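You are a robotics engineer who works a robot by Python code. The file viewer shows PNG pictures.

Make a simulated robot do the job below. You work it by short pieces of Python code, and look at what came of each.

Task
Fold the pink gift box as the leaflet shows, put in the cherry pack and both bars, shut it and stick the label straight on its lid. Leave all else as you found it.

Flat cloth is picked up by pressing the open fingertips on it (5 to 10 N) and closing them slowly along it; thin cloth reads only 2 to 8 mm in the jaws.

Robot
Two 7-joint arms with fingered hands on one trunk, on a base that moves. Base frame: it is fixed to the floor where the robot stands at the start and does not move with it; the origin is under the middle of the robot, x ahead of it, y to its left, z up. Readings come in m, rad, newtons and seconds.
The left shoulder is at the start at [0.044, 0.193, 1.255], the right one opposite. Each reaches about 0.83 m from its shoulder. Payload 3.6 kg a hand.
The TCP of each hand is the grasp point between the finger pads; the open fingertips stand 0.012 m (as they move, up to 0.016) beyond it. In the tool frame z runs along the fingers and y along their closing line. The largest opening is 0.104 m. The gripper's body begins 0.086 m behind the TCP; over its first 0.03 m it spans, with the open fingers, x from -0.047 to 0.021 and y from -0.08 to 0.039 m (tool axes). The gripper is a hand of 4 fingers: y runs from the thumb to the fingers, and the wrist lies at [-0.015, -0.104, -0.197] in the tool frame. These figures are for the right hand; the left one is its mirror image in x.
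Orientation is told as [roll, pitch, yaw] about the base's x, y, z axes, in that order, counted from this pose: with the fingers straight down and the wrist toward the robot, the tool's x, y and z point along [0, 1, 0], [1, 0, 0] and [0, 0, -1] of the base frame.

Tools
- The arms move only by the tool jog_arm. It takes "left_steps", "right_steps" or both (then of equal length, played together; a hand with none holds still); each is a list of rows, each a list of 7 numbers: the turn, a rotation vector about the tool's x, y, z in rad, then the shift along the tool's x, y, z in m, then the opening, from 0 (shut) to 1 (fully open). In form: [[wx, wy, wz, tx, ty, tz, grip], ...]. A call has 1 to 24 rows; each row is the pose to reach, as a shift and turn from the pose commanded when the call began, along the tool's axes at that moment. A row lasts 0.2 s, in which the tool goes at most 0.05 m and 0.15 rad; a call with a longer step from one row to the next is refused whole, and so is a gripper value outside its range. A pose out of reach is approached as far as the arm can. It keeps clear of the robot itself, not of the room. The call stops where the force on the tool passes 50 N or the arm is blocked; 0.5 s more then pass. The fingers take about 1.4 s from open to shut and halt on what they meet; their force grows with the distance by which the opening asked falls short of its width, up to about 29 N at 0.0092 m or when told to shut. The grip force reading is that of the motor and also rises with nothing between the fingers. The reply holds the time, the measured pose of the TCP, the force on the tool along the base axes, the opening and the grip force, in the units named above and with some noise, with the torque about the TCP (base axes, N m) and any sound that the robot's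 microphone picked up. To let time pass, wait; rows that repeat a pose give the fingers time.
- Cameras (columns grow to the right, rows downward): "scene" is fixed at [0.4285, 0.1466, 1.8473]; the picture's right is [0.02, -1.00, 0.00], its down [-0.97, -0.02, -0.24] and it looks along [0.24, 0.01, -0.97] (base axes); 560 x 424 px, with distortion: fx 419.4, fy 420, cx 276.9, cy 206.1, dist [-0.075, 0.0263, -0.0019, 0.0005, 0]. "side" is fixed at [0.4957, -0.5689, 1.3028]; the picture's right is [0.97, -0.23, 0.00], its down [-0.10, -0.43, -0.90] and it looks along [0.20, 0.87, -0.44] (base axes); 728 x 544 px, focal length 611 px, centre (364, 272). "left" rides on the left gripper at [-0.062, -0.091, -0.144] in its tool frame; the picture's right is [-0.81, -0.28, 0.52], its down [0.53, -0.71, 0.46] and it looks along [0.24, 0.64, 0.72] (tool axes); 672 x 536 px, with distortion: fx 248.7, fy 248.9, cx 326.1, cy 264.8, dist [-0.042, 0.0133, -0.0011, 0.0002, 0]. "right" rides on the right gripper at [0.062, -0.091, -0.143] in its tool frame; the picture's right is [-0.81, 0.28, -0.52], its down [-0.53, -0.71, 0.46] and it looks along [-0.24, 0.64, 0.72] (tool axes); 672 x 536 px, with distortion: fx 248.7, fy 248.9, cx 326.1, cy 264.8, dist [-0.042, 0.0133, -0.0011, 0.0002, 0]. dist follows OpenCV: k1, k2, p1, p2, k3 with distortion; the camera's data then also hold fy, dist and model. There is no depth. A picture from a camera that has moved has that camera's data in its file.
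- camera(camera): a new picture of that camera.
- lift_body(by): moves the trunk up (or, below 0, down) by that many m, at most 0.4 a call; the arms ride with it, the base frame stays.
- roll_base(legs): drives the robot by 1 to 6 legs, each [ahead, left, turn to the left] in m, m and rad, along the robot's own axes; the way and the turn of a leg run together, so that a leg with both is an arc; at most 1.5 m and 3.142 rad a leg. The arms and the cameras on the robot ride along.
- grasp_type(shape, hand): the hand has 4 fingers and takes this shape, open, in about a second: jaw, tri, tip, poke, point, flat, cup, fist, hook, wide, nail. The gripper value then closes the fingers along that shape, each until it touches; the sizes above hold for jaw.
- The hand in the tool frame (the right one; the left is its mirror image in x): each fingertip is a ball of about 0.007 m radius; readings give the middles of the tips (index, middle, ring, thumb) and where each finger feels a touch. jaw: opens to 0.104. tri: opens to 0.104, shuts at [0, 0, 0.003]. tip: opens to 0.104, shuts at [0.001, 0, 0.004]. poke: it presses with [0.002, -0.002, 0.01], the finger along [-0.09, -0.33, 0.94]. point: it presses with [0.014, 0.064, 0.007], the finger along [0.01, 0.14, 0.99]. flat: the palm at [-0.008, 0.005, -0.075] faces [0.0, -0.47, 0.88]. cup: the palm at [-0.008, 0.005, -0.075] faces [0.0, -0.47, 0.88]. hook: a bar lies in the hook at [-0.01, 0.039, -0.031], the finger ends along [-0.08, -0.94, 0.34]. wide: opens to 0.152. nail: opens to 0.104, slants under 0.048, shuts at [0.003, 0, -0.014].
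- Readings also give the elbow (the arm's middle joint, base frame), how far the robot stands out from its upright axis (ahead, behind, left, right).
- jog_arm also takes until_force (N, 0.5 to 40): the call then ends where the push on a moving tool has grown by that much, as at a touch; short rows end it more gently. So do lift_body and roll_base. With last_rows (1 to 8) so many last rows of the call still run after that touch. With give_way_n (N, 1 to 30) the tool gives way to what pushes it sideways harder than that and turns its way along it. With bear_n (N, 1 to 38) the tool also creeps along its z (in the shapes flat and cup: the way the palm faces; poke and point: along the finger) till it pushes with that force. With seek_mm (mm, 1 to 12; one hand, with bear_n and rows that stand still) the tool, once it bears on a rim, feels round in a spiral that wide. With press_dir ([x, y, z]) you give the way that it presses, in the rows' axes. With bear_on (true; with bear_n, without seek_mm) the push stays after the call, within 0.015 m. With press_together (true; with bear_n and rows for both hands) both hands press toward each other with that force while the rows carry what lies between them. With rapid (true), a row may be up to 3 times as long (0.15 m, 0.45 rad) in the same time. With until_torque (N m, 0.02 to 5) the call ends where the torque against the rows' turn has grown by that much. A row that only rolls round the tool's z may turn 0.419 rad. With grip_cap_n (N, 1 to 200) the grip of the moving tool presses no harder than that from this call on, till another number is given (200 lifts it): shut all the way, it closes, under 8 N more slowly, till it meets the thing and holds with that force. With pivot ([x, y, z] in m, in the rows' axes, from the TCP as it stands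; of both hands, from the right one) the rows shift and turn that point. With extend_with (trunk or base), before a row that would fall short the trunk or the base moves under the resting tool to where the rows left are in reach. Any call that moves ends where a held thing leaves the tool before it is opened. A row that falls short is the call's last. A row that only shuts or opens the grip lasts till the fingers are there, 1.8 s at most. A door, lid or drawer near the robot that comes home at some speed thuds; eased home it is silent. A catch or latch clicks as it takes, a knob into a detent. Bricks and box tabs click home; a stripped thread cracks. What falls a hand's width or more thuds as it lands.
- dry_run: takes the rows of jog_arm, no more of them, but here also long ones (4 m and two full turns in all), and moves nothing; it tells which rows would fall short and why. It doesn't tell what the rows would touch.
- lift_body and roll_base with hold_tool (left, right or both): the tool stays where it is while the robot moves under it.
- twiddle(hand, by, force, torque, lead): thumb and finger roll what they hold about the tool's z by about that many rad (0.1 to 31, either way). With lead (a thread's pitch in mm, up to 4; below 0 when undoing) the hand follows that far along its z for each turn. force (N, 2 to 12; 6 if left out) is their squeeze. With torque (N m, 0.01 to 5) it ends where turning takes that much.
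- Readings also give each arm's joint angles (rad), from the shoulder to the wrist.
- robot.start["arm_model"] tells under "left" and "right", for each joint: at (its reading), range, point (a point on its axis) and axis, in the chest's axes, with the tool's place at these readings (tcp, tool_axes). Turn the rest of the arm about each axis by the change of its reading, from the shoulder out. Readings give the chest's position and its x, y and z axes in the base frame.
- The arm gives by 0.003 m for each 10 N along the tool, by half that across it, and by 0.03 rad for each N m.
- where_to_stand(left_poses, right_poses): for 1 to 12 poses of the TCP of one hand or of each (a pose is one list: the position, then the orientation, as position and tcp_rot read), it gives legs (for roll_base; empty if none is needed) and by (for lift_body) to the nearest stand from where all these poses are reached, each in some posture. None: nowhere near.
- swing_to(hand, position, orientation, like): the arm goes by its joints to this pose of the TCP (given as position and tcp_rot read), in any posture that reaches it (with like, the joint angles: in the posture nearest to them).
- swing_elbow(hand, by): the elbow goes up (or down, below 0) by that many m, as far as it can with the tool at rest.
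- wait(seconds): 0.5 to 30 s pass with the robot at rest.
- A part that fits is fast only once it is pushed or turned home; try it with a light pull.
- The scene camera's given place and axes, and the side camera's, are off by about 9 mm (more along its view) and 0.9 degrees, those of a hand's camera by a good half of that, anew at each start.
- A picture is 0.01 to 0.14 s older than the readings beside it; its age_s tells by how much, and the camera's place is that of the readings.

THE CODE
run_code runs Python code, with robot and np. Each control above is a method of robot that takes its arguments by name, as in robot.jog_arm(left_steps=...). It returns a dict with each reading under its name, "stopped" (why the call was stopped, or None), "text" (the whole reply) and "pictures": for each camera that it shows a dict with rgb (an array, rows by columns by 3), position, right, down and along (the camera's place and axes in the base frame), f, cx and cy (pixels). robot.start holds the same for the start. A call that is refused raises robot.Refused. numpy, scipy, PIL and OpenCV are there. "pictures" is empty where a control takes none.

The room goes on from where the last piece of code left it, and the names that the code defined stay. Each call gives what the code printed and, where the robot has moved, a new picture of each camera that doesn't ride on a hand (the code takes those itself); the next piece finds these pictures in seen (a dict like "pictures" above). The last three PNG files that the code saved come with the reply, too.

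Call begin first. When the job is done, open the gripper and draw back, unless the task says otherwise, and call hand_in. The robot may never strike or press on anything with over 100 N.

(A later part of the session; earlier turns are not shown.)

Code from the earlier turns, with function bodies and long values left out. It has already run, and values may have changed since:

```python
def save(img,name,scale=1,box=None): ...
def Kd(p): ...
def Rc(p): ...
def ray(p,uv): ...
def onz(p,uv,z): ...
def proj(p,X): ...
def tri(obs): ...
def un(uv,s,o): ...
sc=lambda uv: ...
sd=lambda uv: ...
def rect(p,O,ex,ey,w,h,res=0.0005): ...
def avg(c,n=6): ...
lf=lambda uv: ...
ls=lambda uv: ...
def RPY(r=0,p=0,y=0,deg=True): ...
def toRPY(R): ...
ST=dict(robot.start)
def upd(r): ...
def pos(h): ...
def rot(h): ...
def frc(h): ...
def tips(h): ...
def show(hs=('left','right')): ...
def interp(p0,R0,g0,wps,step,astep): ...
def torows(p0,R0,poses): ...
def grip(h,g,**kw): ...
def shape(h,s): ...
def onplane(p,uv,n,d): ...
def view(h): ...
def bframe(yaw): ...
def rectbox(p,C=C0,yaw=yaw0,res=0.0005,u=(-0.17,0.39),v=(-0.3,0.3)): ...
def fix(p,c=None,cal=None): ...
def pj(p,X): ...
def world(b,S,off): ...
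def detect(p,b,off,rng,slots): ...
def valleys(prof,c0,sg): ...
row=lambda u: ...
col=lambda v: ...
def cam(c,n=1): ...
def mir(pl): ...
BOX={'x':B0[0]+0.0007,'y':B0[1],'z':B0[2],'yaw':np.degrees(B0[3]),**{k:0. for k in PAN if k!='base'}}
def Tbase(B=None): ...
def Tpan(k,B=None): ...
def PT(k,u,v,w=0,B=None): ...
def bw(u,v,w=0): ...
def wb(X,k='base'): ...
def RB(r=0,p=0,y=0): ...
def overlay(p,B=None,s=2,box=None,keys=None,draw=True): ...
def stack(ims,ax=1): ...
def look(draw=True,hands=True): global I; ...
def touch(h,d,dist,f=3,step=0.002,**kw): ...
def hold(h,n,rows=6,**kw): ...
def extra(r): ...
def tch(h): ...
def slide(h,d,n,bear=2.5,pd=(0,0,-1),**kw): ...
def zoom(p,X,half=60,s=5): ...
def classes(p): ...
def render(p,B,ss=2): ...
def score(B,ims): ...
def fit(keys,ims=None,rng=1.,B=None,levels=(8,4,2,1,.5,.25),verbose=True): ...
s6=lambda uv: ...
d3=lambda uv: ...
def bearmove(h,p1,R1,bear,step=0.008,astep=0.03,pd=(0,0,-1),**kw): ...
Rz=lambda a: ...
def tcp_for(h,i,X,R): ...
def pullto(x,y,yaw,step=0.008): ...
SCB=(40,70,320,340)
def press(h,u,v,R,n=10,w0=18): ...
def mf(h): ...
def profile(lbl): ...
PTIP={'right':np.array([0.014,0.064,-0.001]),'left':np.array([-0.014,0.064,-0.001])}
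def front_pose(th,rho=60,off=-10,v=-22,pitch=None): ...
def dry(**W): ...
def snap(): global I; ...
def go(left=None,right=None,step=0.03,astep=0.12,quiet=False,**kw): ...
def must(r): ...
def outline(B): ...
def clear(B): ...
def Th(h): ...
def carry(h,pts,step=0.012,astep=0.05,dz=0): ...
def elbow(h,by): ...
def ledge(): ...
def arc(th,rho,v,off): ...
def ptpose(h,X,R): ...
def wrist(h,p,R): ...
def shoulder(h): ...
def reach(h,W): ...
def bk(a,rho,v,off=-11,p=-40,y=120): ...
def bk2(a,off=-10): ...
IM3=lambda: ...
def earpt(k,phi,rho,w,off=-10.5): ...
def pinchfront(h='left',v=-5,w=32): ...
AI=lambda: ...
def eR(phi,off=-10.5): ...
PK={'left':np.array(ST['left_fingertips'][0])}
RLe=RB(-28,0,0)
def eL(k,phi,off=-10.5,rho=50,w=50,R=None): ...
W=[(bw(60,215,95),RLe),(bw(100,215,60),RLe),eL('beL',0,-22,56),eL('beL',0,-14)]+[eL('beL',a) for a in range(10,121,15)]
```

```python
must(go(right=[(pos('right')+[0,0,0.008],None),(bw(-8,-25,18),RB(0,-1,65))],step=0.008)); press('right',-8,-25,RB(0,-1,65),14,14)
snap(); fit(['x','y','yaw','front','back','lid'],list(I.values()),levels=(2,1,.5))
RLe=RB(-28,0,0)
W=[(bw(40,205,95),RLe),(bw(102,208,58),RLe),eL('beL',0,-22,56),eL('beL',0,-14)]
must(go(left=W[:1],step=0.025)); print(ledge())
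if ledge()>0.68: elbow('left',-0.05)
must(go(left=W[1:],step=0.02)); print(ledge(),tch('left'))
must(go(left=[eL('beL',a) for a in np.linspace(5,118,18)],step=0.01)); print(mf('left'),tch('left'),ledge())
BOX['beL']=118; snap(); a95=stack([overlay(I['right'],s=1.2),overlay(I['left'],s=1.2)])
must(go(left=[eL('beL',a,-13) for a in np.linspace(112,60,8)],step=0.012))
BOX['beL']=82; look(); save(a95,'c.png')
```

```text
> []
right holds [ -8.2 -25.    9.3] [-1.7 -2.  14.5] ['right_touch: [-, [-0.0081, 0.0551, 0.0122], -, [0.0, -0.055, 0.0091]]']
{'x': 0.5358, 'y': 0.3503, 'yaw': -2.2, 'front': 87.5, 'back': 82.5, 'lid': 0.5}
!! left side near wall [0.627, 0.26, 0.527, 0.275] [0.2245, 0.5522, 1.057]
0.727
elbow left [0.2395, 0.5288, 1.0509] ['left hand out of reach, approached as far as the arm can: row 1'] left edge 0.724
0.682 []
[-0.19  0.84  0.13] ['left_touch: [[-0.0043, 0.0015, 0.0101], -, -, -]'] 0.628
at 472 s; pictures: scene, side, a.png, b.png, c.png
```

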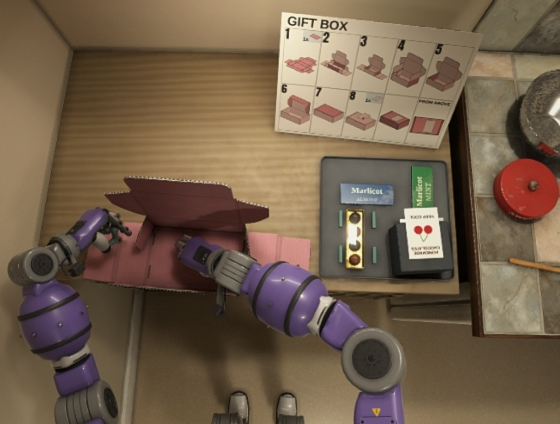

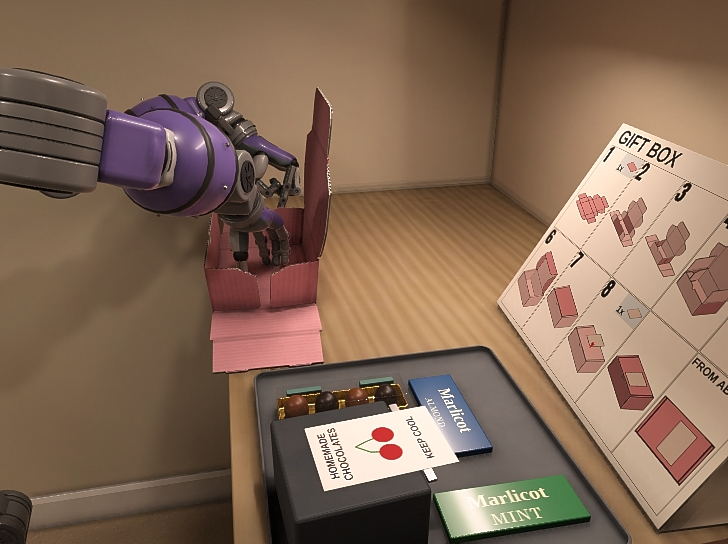

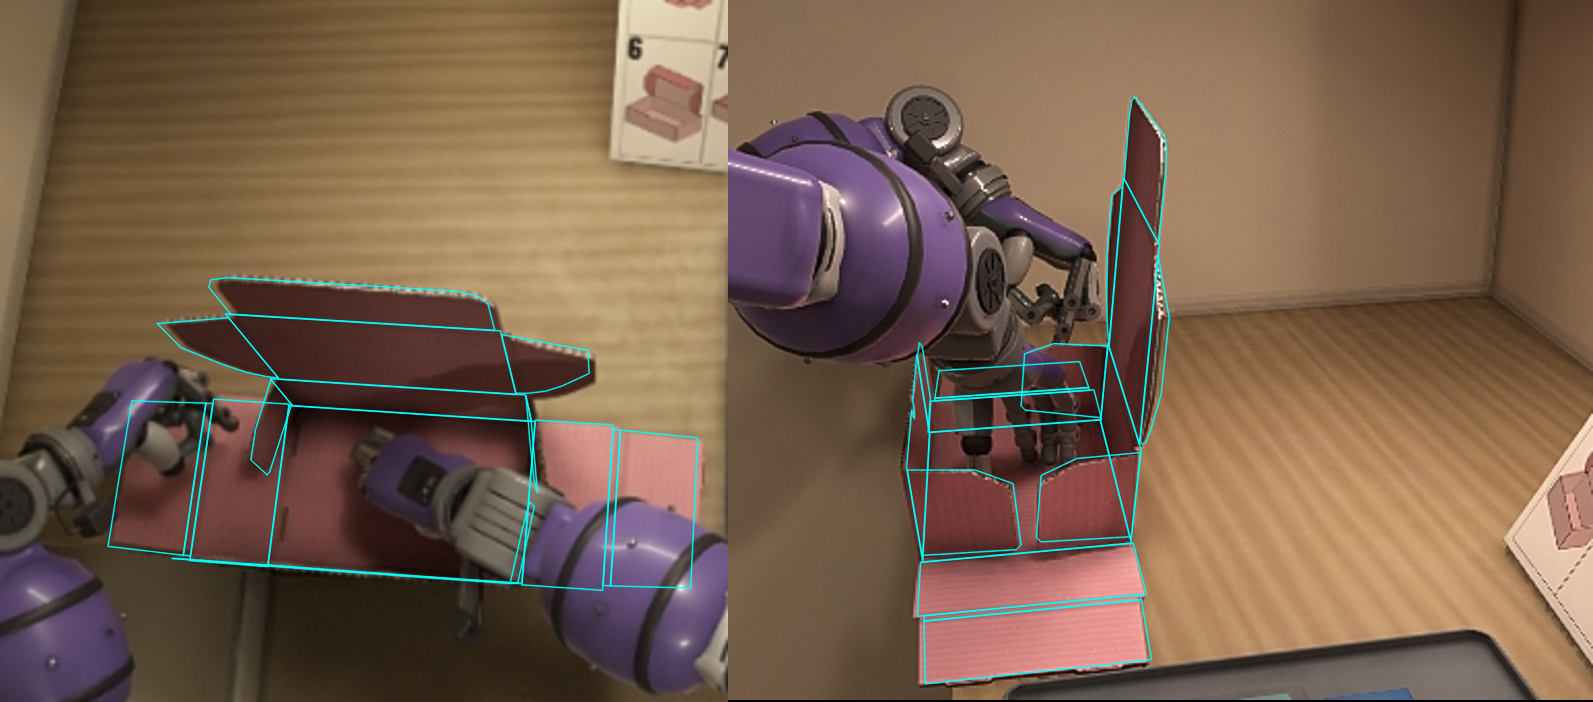

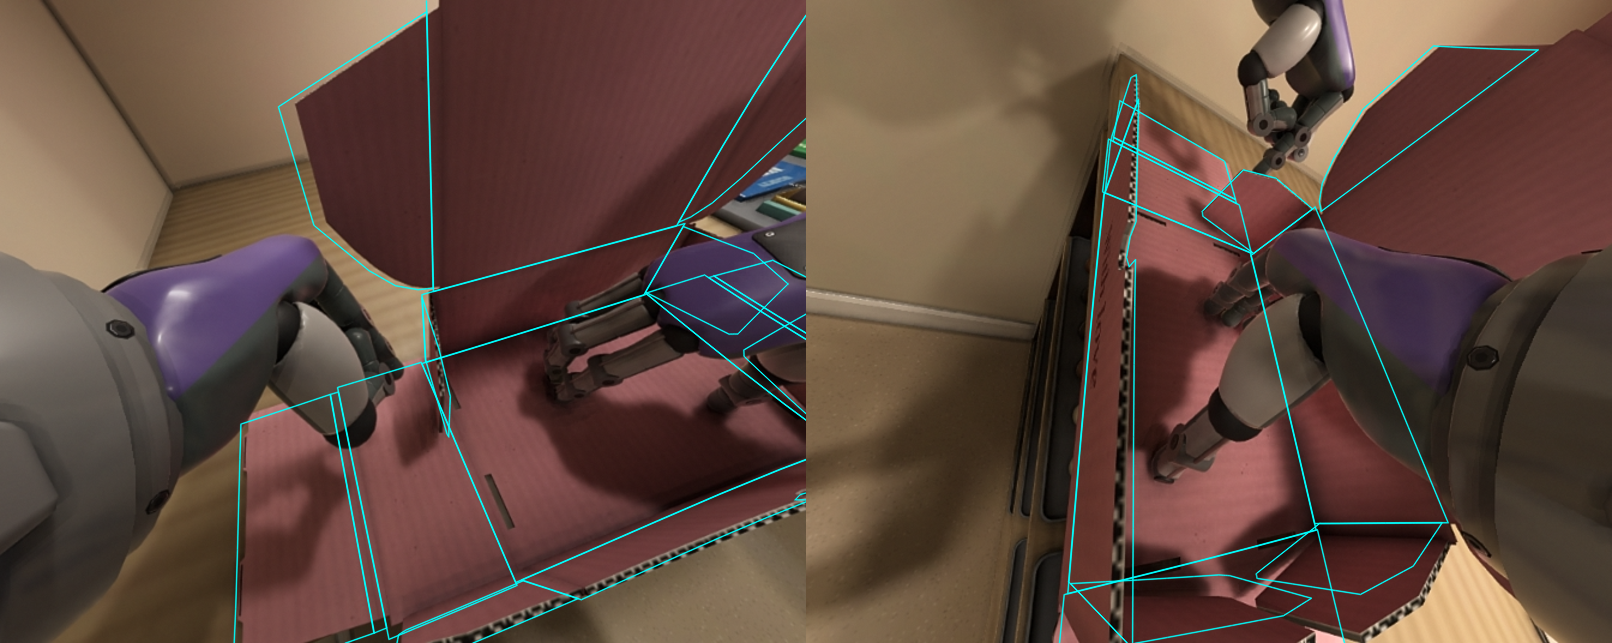

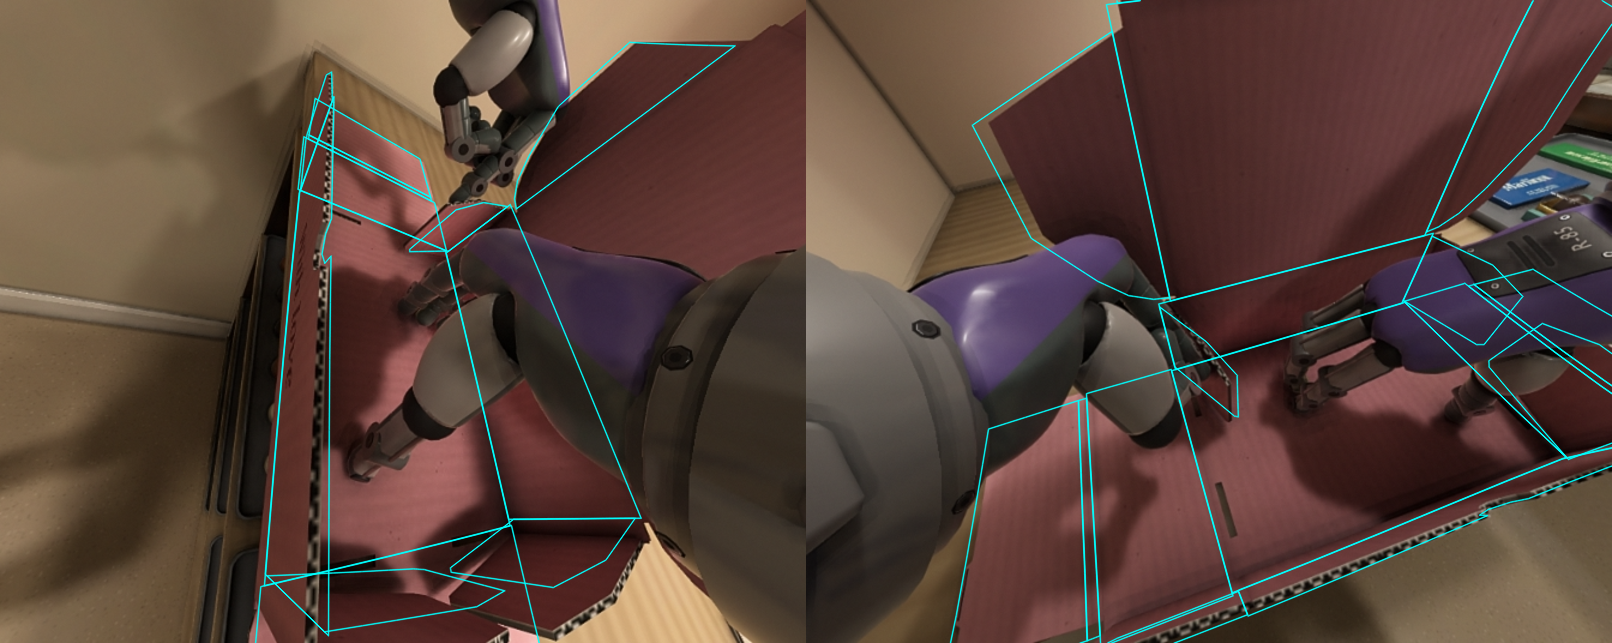

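```python
fit(['x','y','yaw','front','back','lid','lfL','lfR'],list(I.values()),levels=(2,1,.5)); print(ST['t'])
RLf=RB(-15,0,0)
W=[(bw(0,160,100),RLf),(bw(-108,165,100),RLf),eL('feL',0,-30,R=RLf)]
reach('left',W); print([wrist('left',*w)[1].round(3) for w in W])
must(go(left=W[:2],step=0.025)); print(ledge()); must(go(left=W[2:],step=0.02)); print(ledge(),tch('left'))
must(go(left=[eL('feL',a,np.interp(a,[0,70],[-15,-10]),R=RLf) for a in np.linspace(5,121,18)],step=0.01)); print(mf('left'),tch('left'),ledge())
must(go(left=[eL('feL',a,-15,R=RLf) for a in np.linspace(112,60,8)],step=0.012))
BOX['feL']=82; snap(); fit(['x','y','yaw','front','back','lid'],list(I.values()),levels=(2,1,.5)); look()
```

```text
{'x': 0.5348, 'y': 0.3453, 'yaw': -3.3, 'front': 88.0, 'back': 82.5, 'lid': 1.5, 'lfL': 0.5, 'lfR': 3.0}
471.9
wrist dist [0.453, 0.368, 0.387]
[np.float64(0.576), np.float64(0.588), np.float64(0.587)]
0.649
0.648 []
[-0.13  0.82  0.42] ['left_touch: [[-0.0066, -0.0019, 0.0045], -, -, -]'] 0.581
{'x': 0.5353, 'y': 0.3443, 'yaw': -3.4, 'front': 89.0, 'back': 82.5, 'lid': 1.5}
at 482 s; pictures: scene, side, a.png, b.png
```

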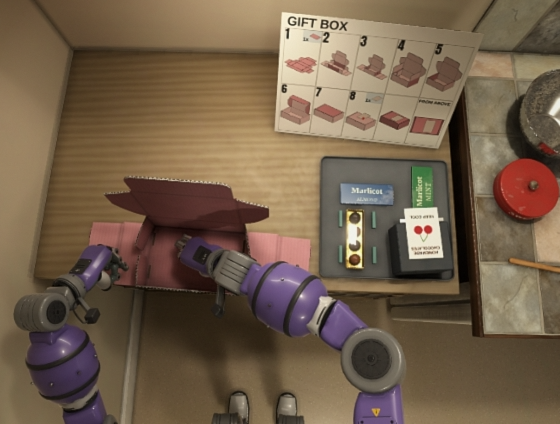

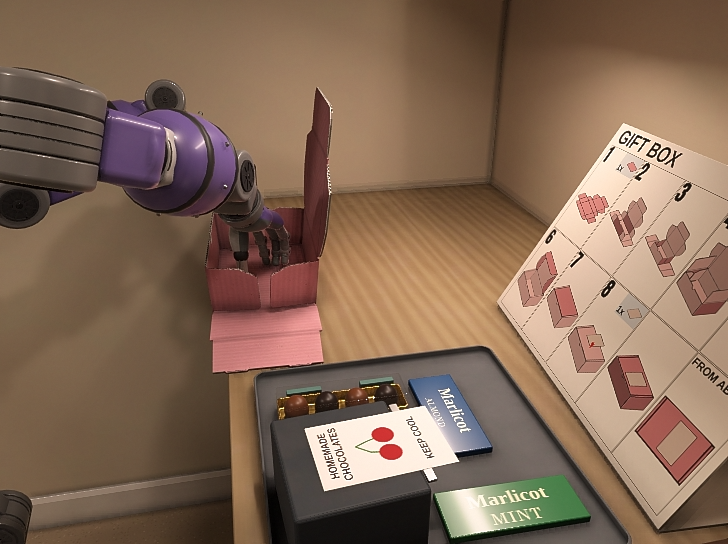

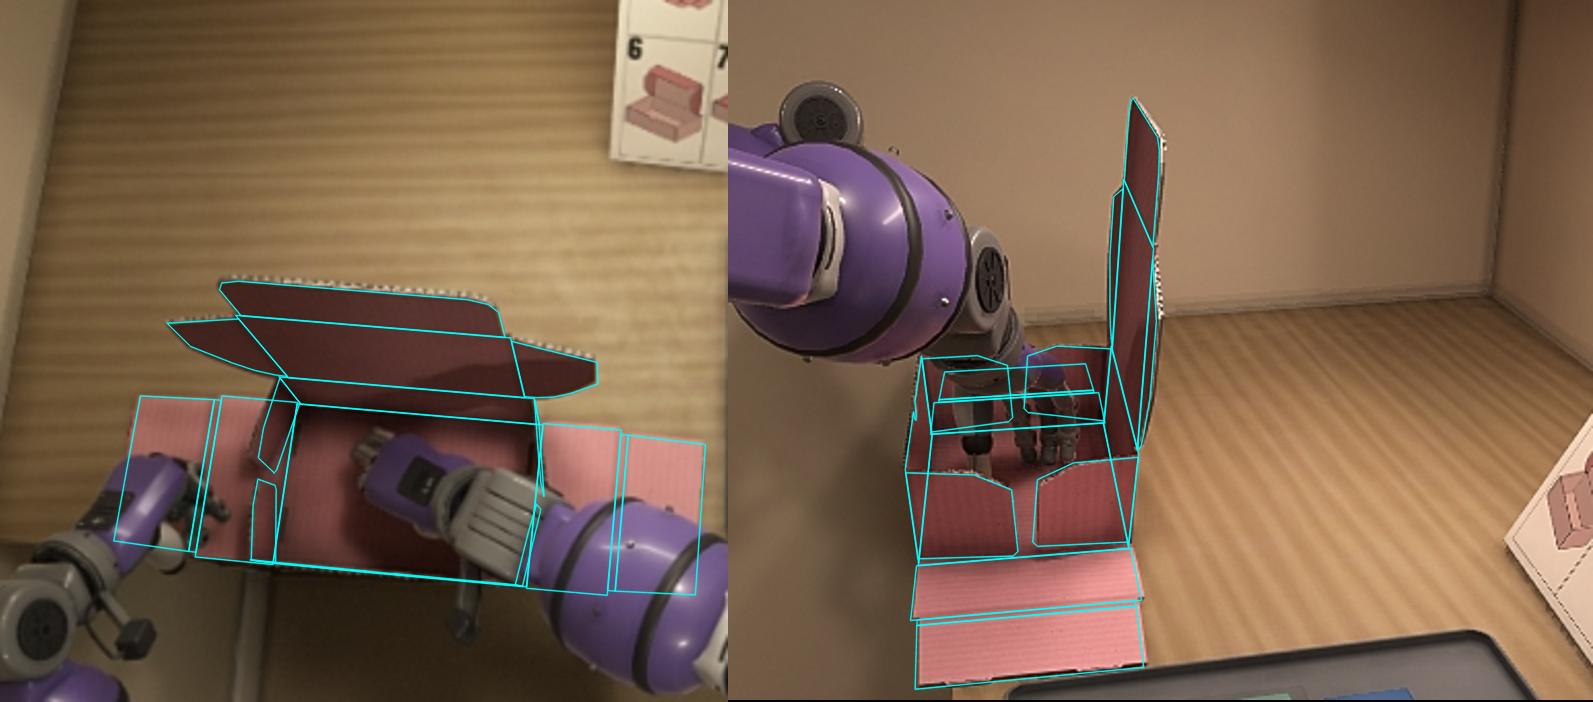

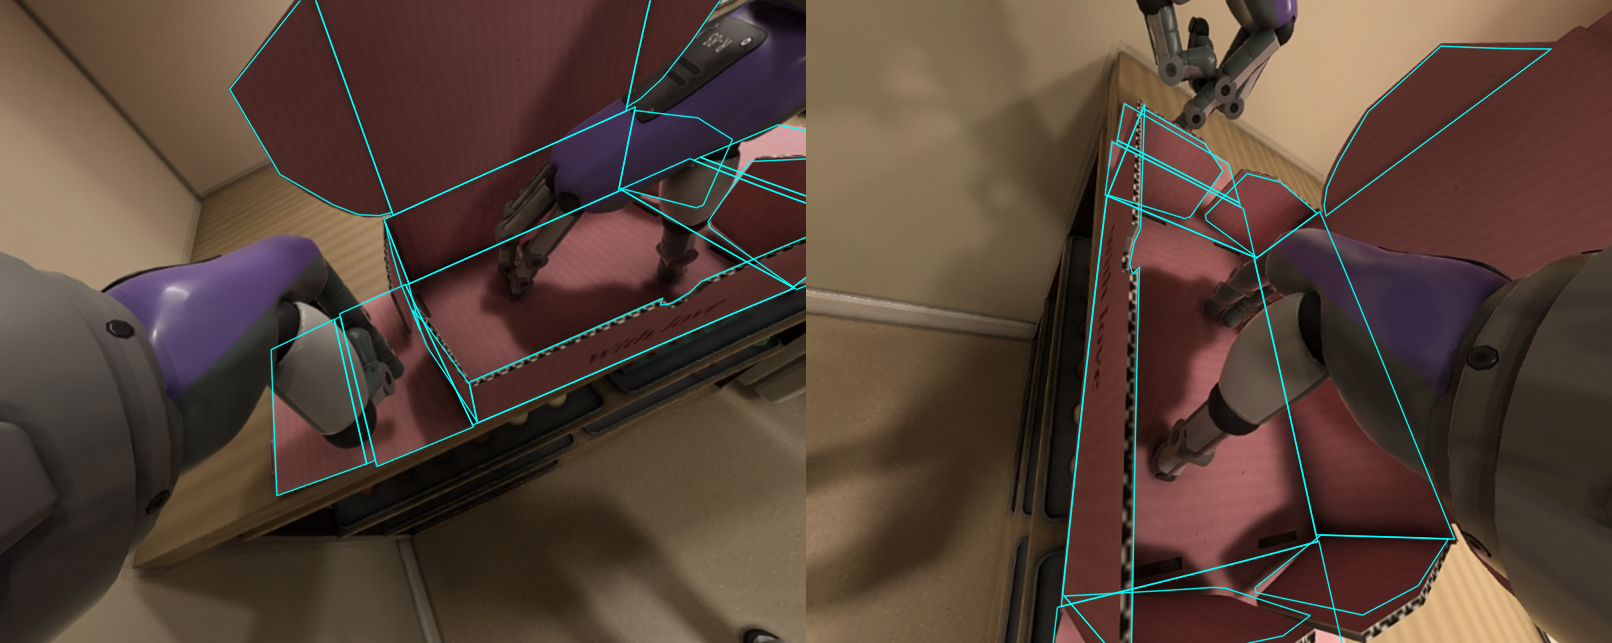

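```python
BOX.update(beL=74,feL=81)
must(go(left=[(pos('left')+[0,0.0,0.06],None),(bw(-20,150,125),RB(0,0,-35))],right=[(pos('right')+[0,0,0.10],None),(bw(-30,-180,115),RB(0,0,40))],step=0.025)); print(ledge())
shape('left','jaw'); grip('left',0.7); shape('right','point')
must(go(left=[(bw(-10,30,110),RB(0,-1,-70)),(bw(-10,30,25),RB(0,-1,-70))],step=0.025)); press('left',-10,30,RB(0,-1,-70),18,14); print(ledge())
snap(); fit(['x','y','yaw','front','back','lid'],list(I.values()),levels=(2,1,.5))
def sidept(s,th,rho,u,off): return PT('sideL' if s>0 else 'sideR',u,s*(116+rho),off,dict(BOX,**{'sideL' if s>0 else 'sideR':th}))
Rr=RB(0,-58,15)
W=[ptpose('right',[0.47,0.07,0.95],RPY(0,0,15)),ptpose('right',[0.425,0.08,0.90],RPY(0,-5,15)),ptpose('right',[0.415,0.11,0.84],RPY(0,-25,15)),ptpose('right',sidept(-1,0,60,-105,-18),RB(0,-45,15)),ptpose('right',sidept(-1,0,60,-95,-15),Rr)]
reach('right',W); dry(right=W)
must(go(right=W,step=0.03)); print(tips('right')[0],wb(tips('right')[0])); look()
```

```text
0.647
  > []
left holds [-8.7 29.7 10.9] [-1.7  0.8 17.4] ['left_touch: [[-0.011, 0.0446, 0.0105], [0.0077, 0.0418, 0.0108], -, [-0.005, -0.0503, 0.0106]]']
0.575
{'x': 0.5363, 'y': 0.3443, 'yaw': -3.3, 'front': 88.0, 'back': 82.5, 'lid': 2.0}
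wrist dist [0.292, 0.273, 0.344, 0.421, 0.476]
every row is in reach
right fingertips at the last pose, as now bent (base frame): [[0.433, 0.174, 0.842], [0.352, 0.134, 0.819], [0.351, 0.118, 0.818], [0.392, 0.17, 0.834]]
[0.4319 0.1732 0.8429] [ -94.4096 -176.8096  -20.9388]
at 500 s; pictures: scene, side, a.png, b.png
```

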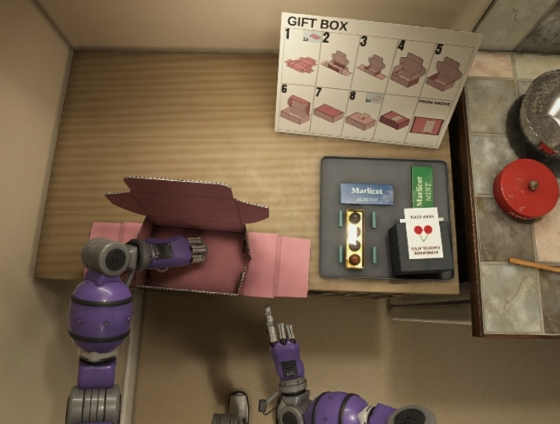

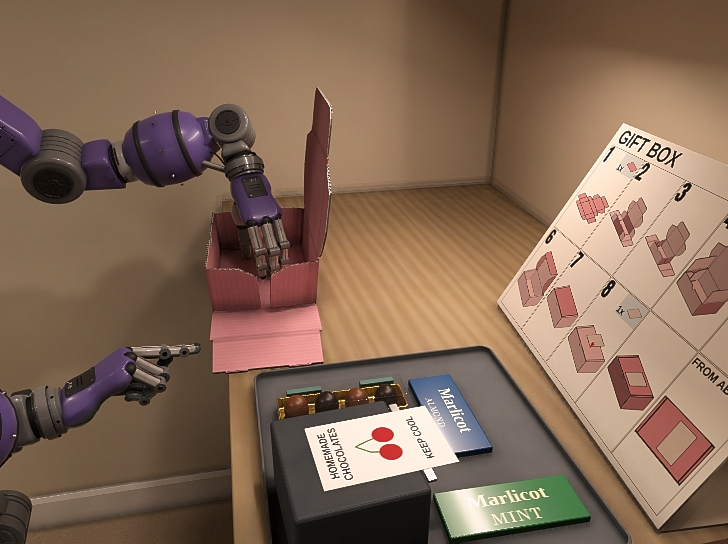

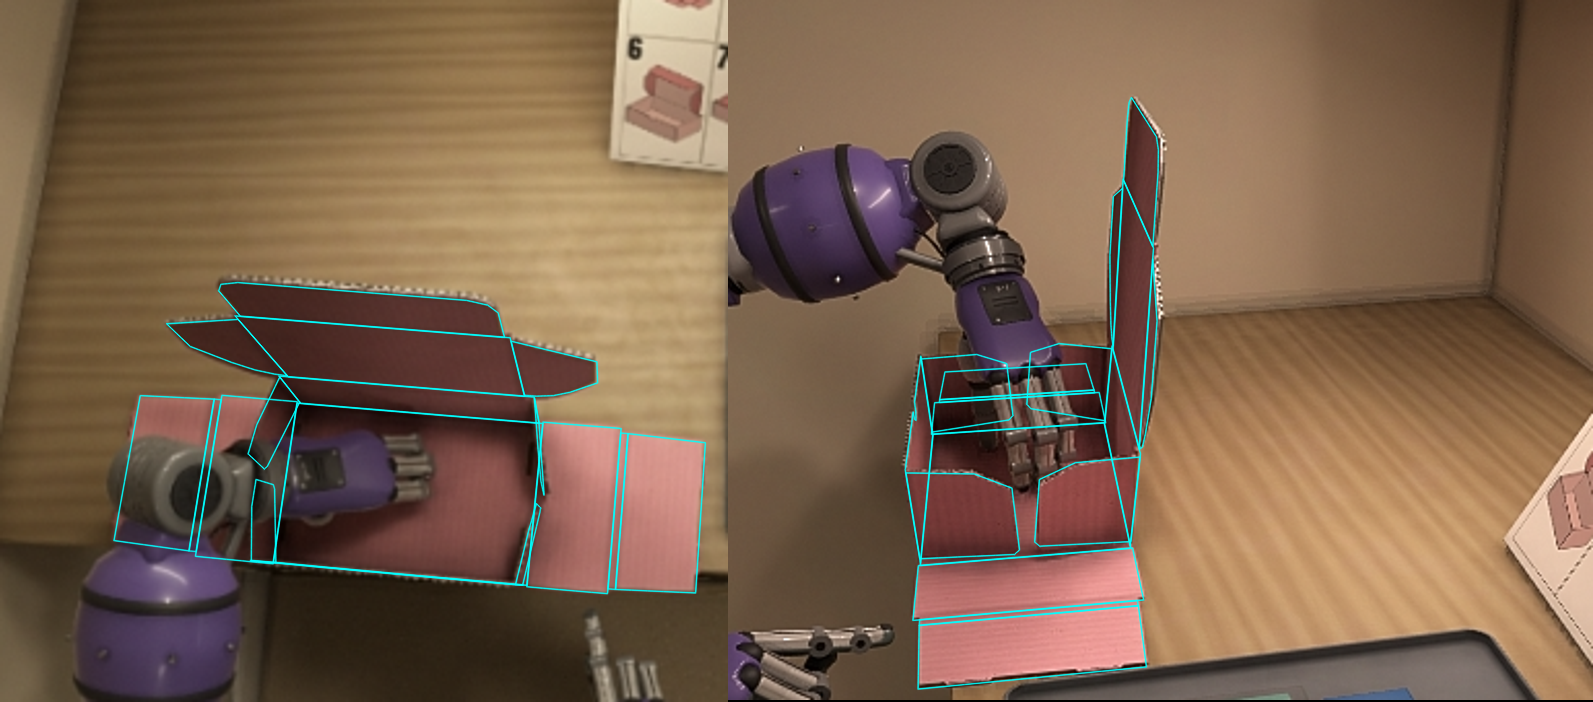

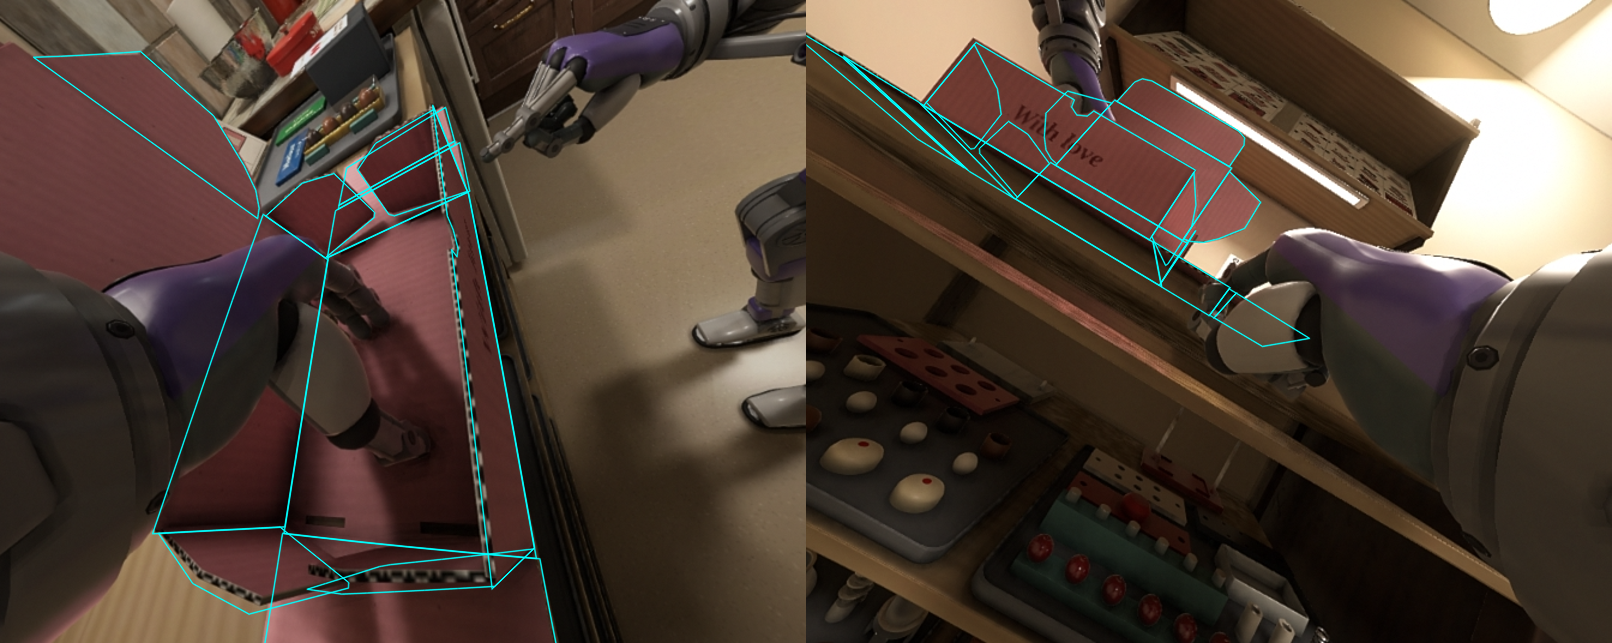

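```python
print(ST['right_fingertips'][0]); PTIP['right']=np.array(ST['right_fingertips'][0])
def sR(th,u,off=-10.5,rho=60): return ptpose('right',sidept(-1,th,rho,u,off),RB(0,np.interp(th,[25,70],[-58,-35]),np.interp(th,[25,70],[15,30])))
must(go(right=[sR(0,-66,-14)],step=0.006,until_force=4)); print(tips('right')[0])
must(go(right=[sR(a,u) for a,u in[(4,-66),(10,-66),(16,-65),(22,-60),(28,-52),(35,-45),(45,-40)]],step=0.006)); print(mf('right'),tch('right'))
must(go(right=[sR(a,-35) for a in range(50,86,5)],step=0.008)); print(mf('right'),mf('left'))
r=go(right=[sR(a,-35) for a in (88,91,94)],step=0.002,until_force=4); print(mf('right'),tch('right'),wb(tips('right')[0]))
BOX['sideR']=89; BOX['beR']=88; BOX['feR']=89; snap(); fit(['sideR','x','y','yaw','back'],list(I.values()),levels=(2,1,.5)); a95=stack([overlay(I['scene'],s=2.6,box=SCB),overlay(I['left'],s=1.3)])
must(go(right=[sR(a,-35,-13) for a in range(85,44,-8)],step=0.01))
BOX.update(sideR=66,beR=80,feR=82); snap(); fit(['sideR','stripR','inR'],list(I.values()),levels=(2,1,.5)); look(); save(a95,'c.png')
```

```text
[0.0121, 0.0594, 0.0031]
[0.4622 0.1725 0.8507]
[-0.89 -1.12 -1.03] ['right_touch: [[0.0185, 0.0667, -0.0171], -, -, -]']
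[-0.19 -1.49 -0.37] [ 1.59 -0.1  18.43]
  > ["stopped in row 6 (right hand): the force on the tool changed by as much as was asked; the commanded pose now lies on the row's line, as far along as t"]
[-0.49 -5.37 -0.06] ['right_touch: [[0.0185, 0.0682, 0.0066], -, -, -]'] [ -35.3561 -123.5549   63.5694]
{'sideR': 94.0, 'x': 0.5443, 'y': 0.3468, 'yaw': 0.8, 'back': 78.0}
{'sideR': 64.0, 'stripR': -3.0, 'inR': 2.0}
at 514 s; pictures: scene, side, a.png, b.png, c.png
```

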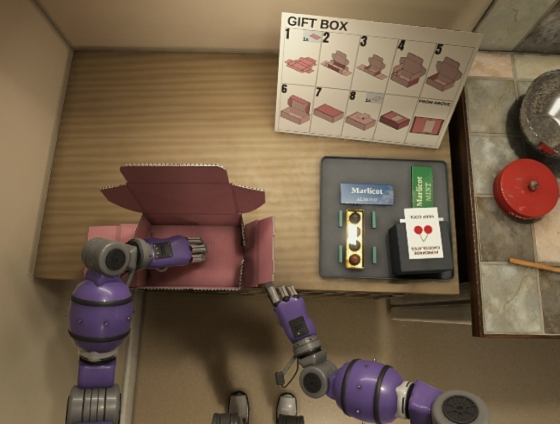

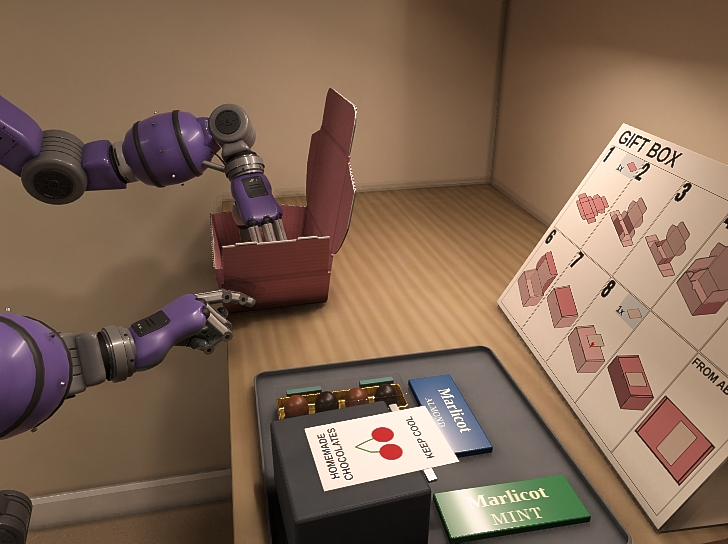

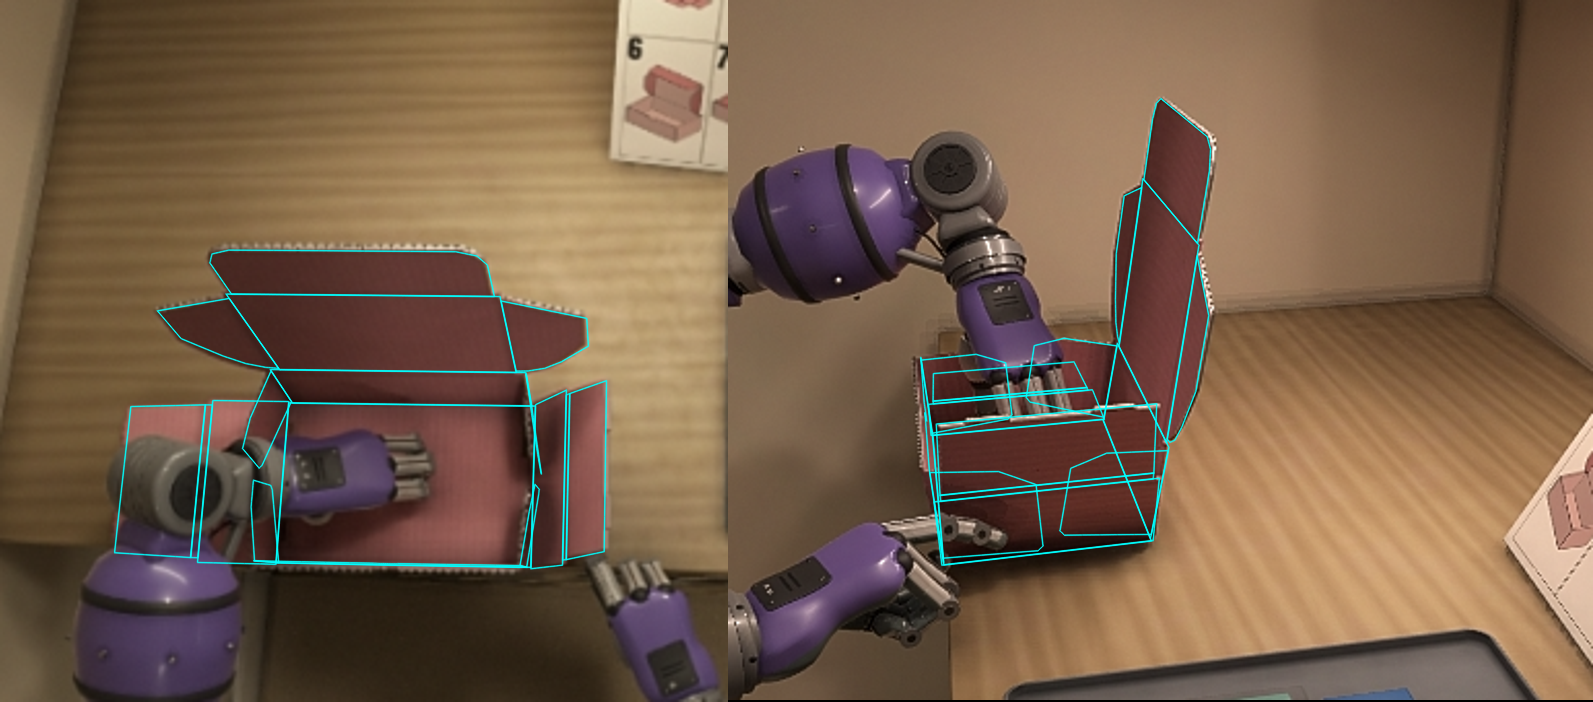

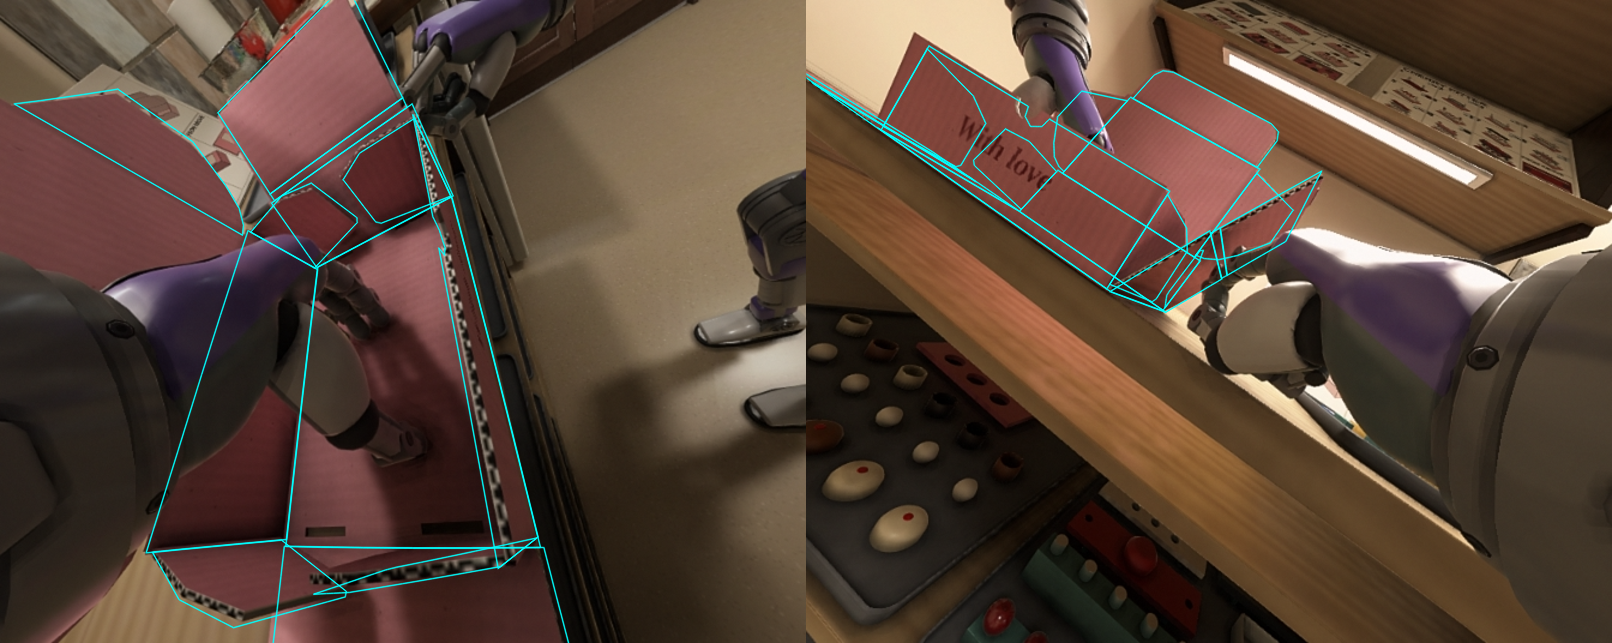

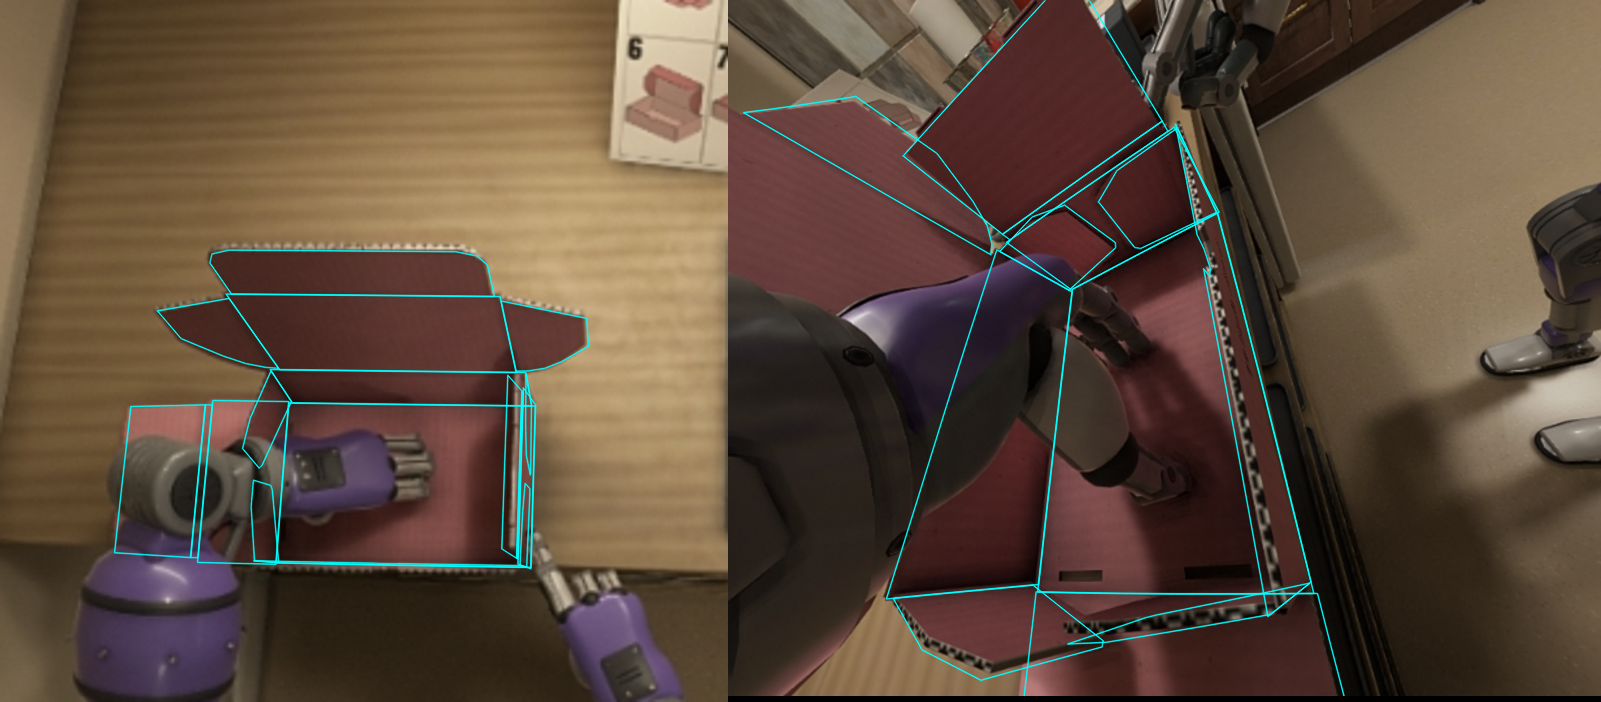

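```python
BOX.update(stripR=0,inR=0,lfR=0,lfL=0,tuck=0)
must(go(left=[(pos('left')+[0,0,0.10],None),(bw(-78,-5,105),RB(0,0,0))],right=[(pos('right')+[-0.05,-0.04,0.0],None),ptpose('right',[0.42,0.02,0.88],RPY(0,-20,15)),ptpose('right',[0.44,-0.03,0.91],RPY(0,-5,10))],step=0.025))
grip('left',0.4); snap(); fit(['x','y','yaw','front','back','lid'],list(I.values()),levels=(2,1,.5))
pinchfront(); snap(); fit(['x','y','yaw','front','back'],AI(),levels=(2,1,.5))
carry('left',[(0.532,0.282,2)],step=0.008)
grip('left',0.3,grip_cap_n=200); must(go(left=[(pos('left')+[0,0,0.08],None)],step=0.02))
snap(); fit(['x','y','yaw','front','back','lid','sideR'],list(I.values()),levels=(2,1,.5)); look()
```

```text
{'x': 0.5443, 'y': 0.3458, 'yaw': 0.6, 'front': 85.5, 'back': 78.0, 'lid': 2.0}
['left_touch: [[-0.0058, 0.0016, 0.0045], [0.0107, 0.0002, 0.0039], [0.0267, -0.0025, 0.0011], [0.0004, -0.0028, 0.0032]]'] [ 0.2 -0.1 -0.8]
{'x': 0.5423, 'y': 0.3508, 'yaw': 3.9, 'front': 84.0, 'back': 78.0}
expected 0.5336 0.2849 2.6
{'x': 0.5306, 'y': 0.2839, 'yaw': 4.4}
{'x': 0.5301, 'y': 0.2849, 'yaw': 4.3, 'front': 86.0, 'back': 78.0, 'lid': 2.0, 'sideR': 60.5}
at 529 s; pictures: scene, side, a.png, b.png
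```

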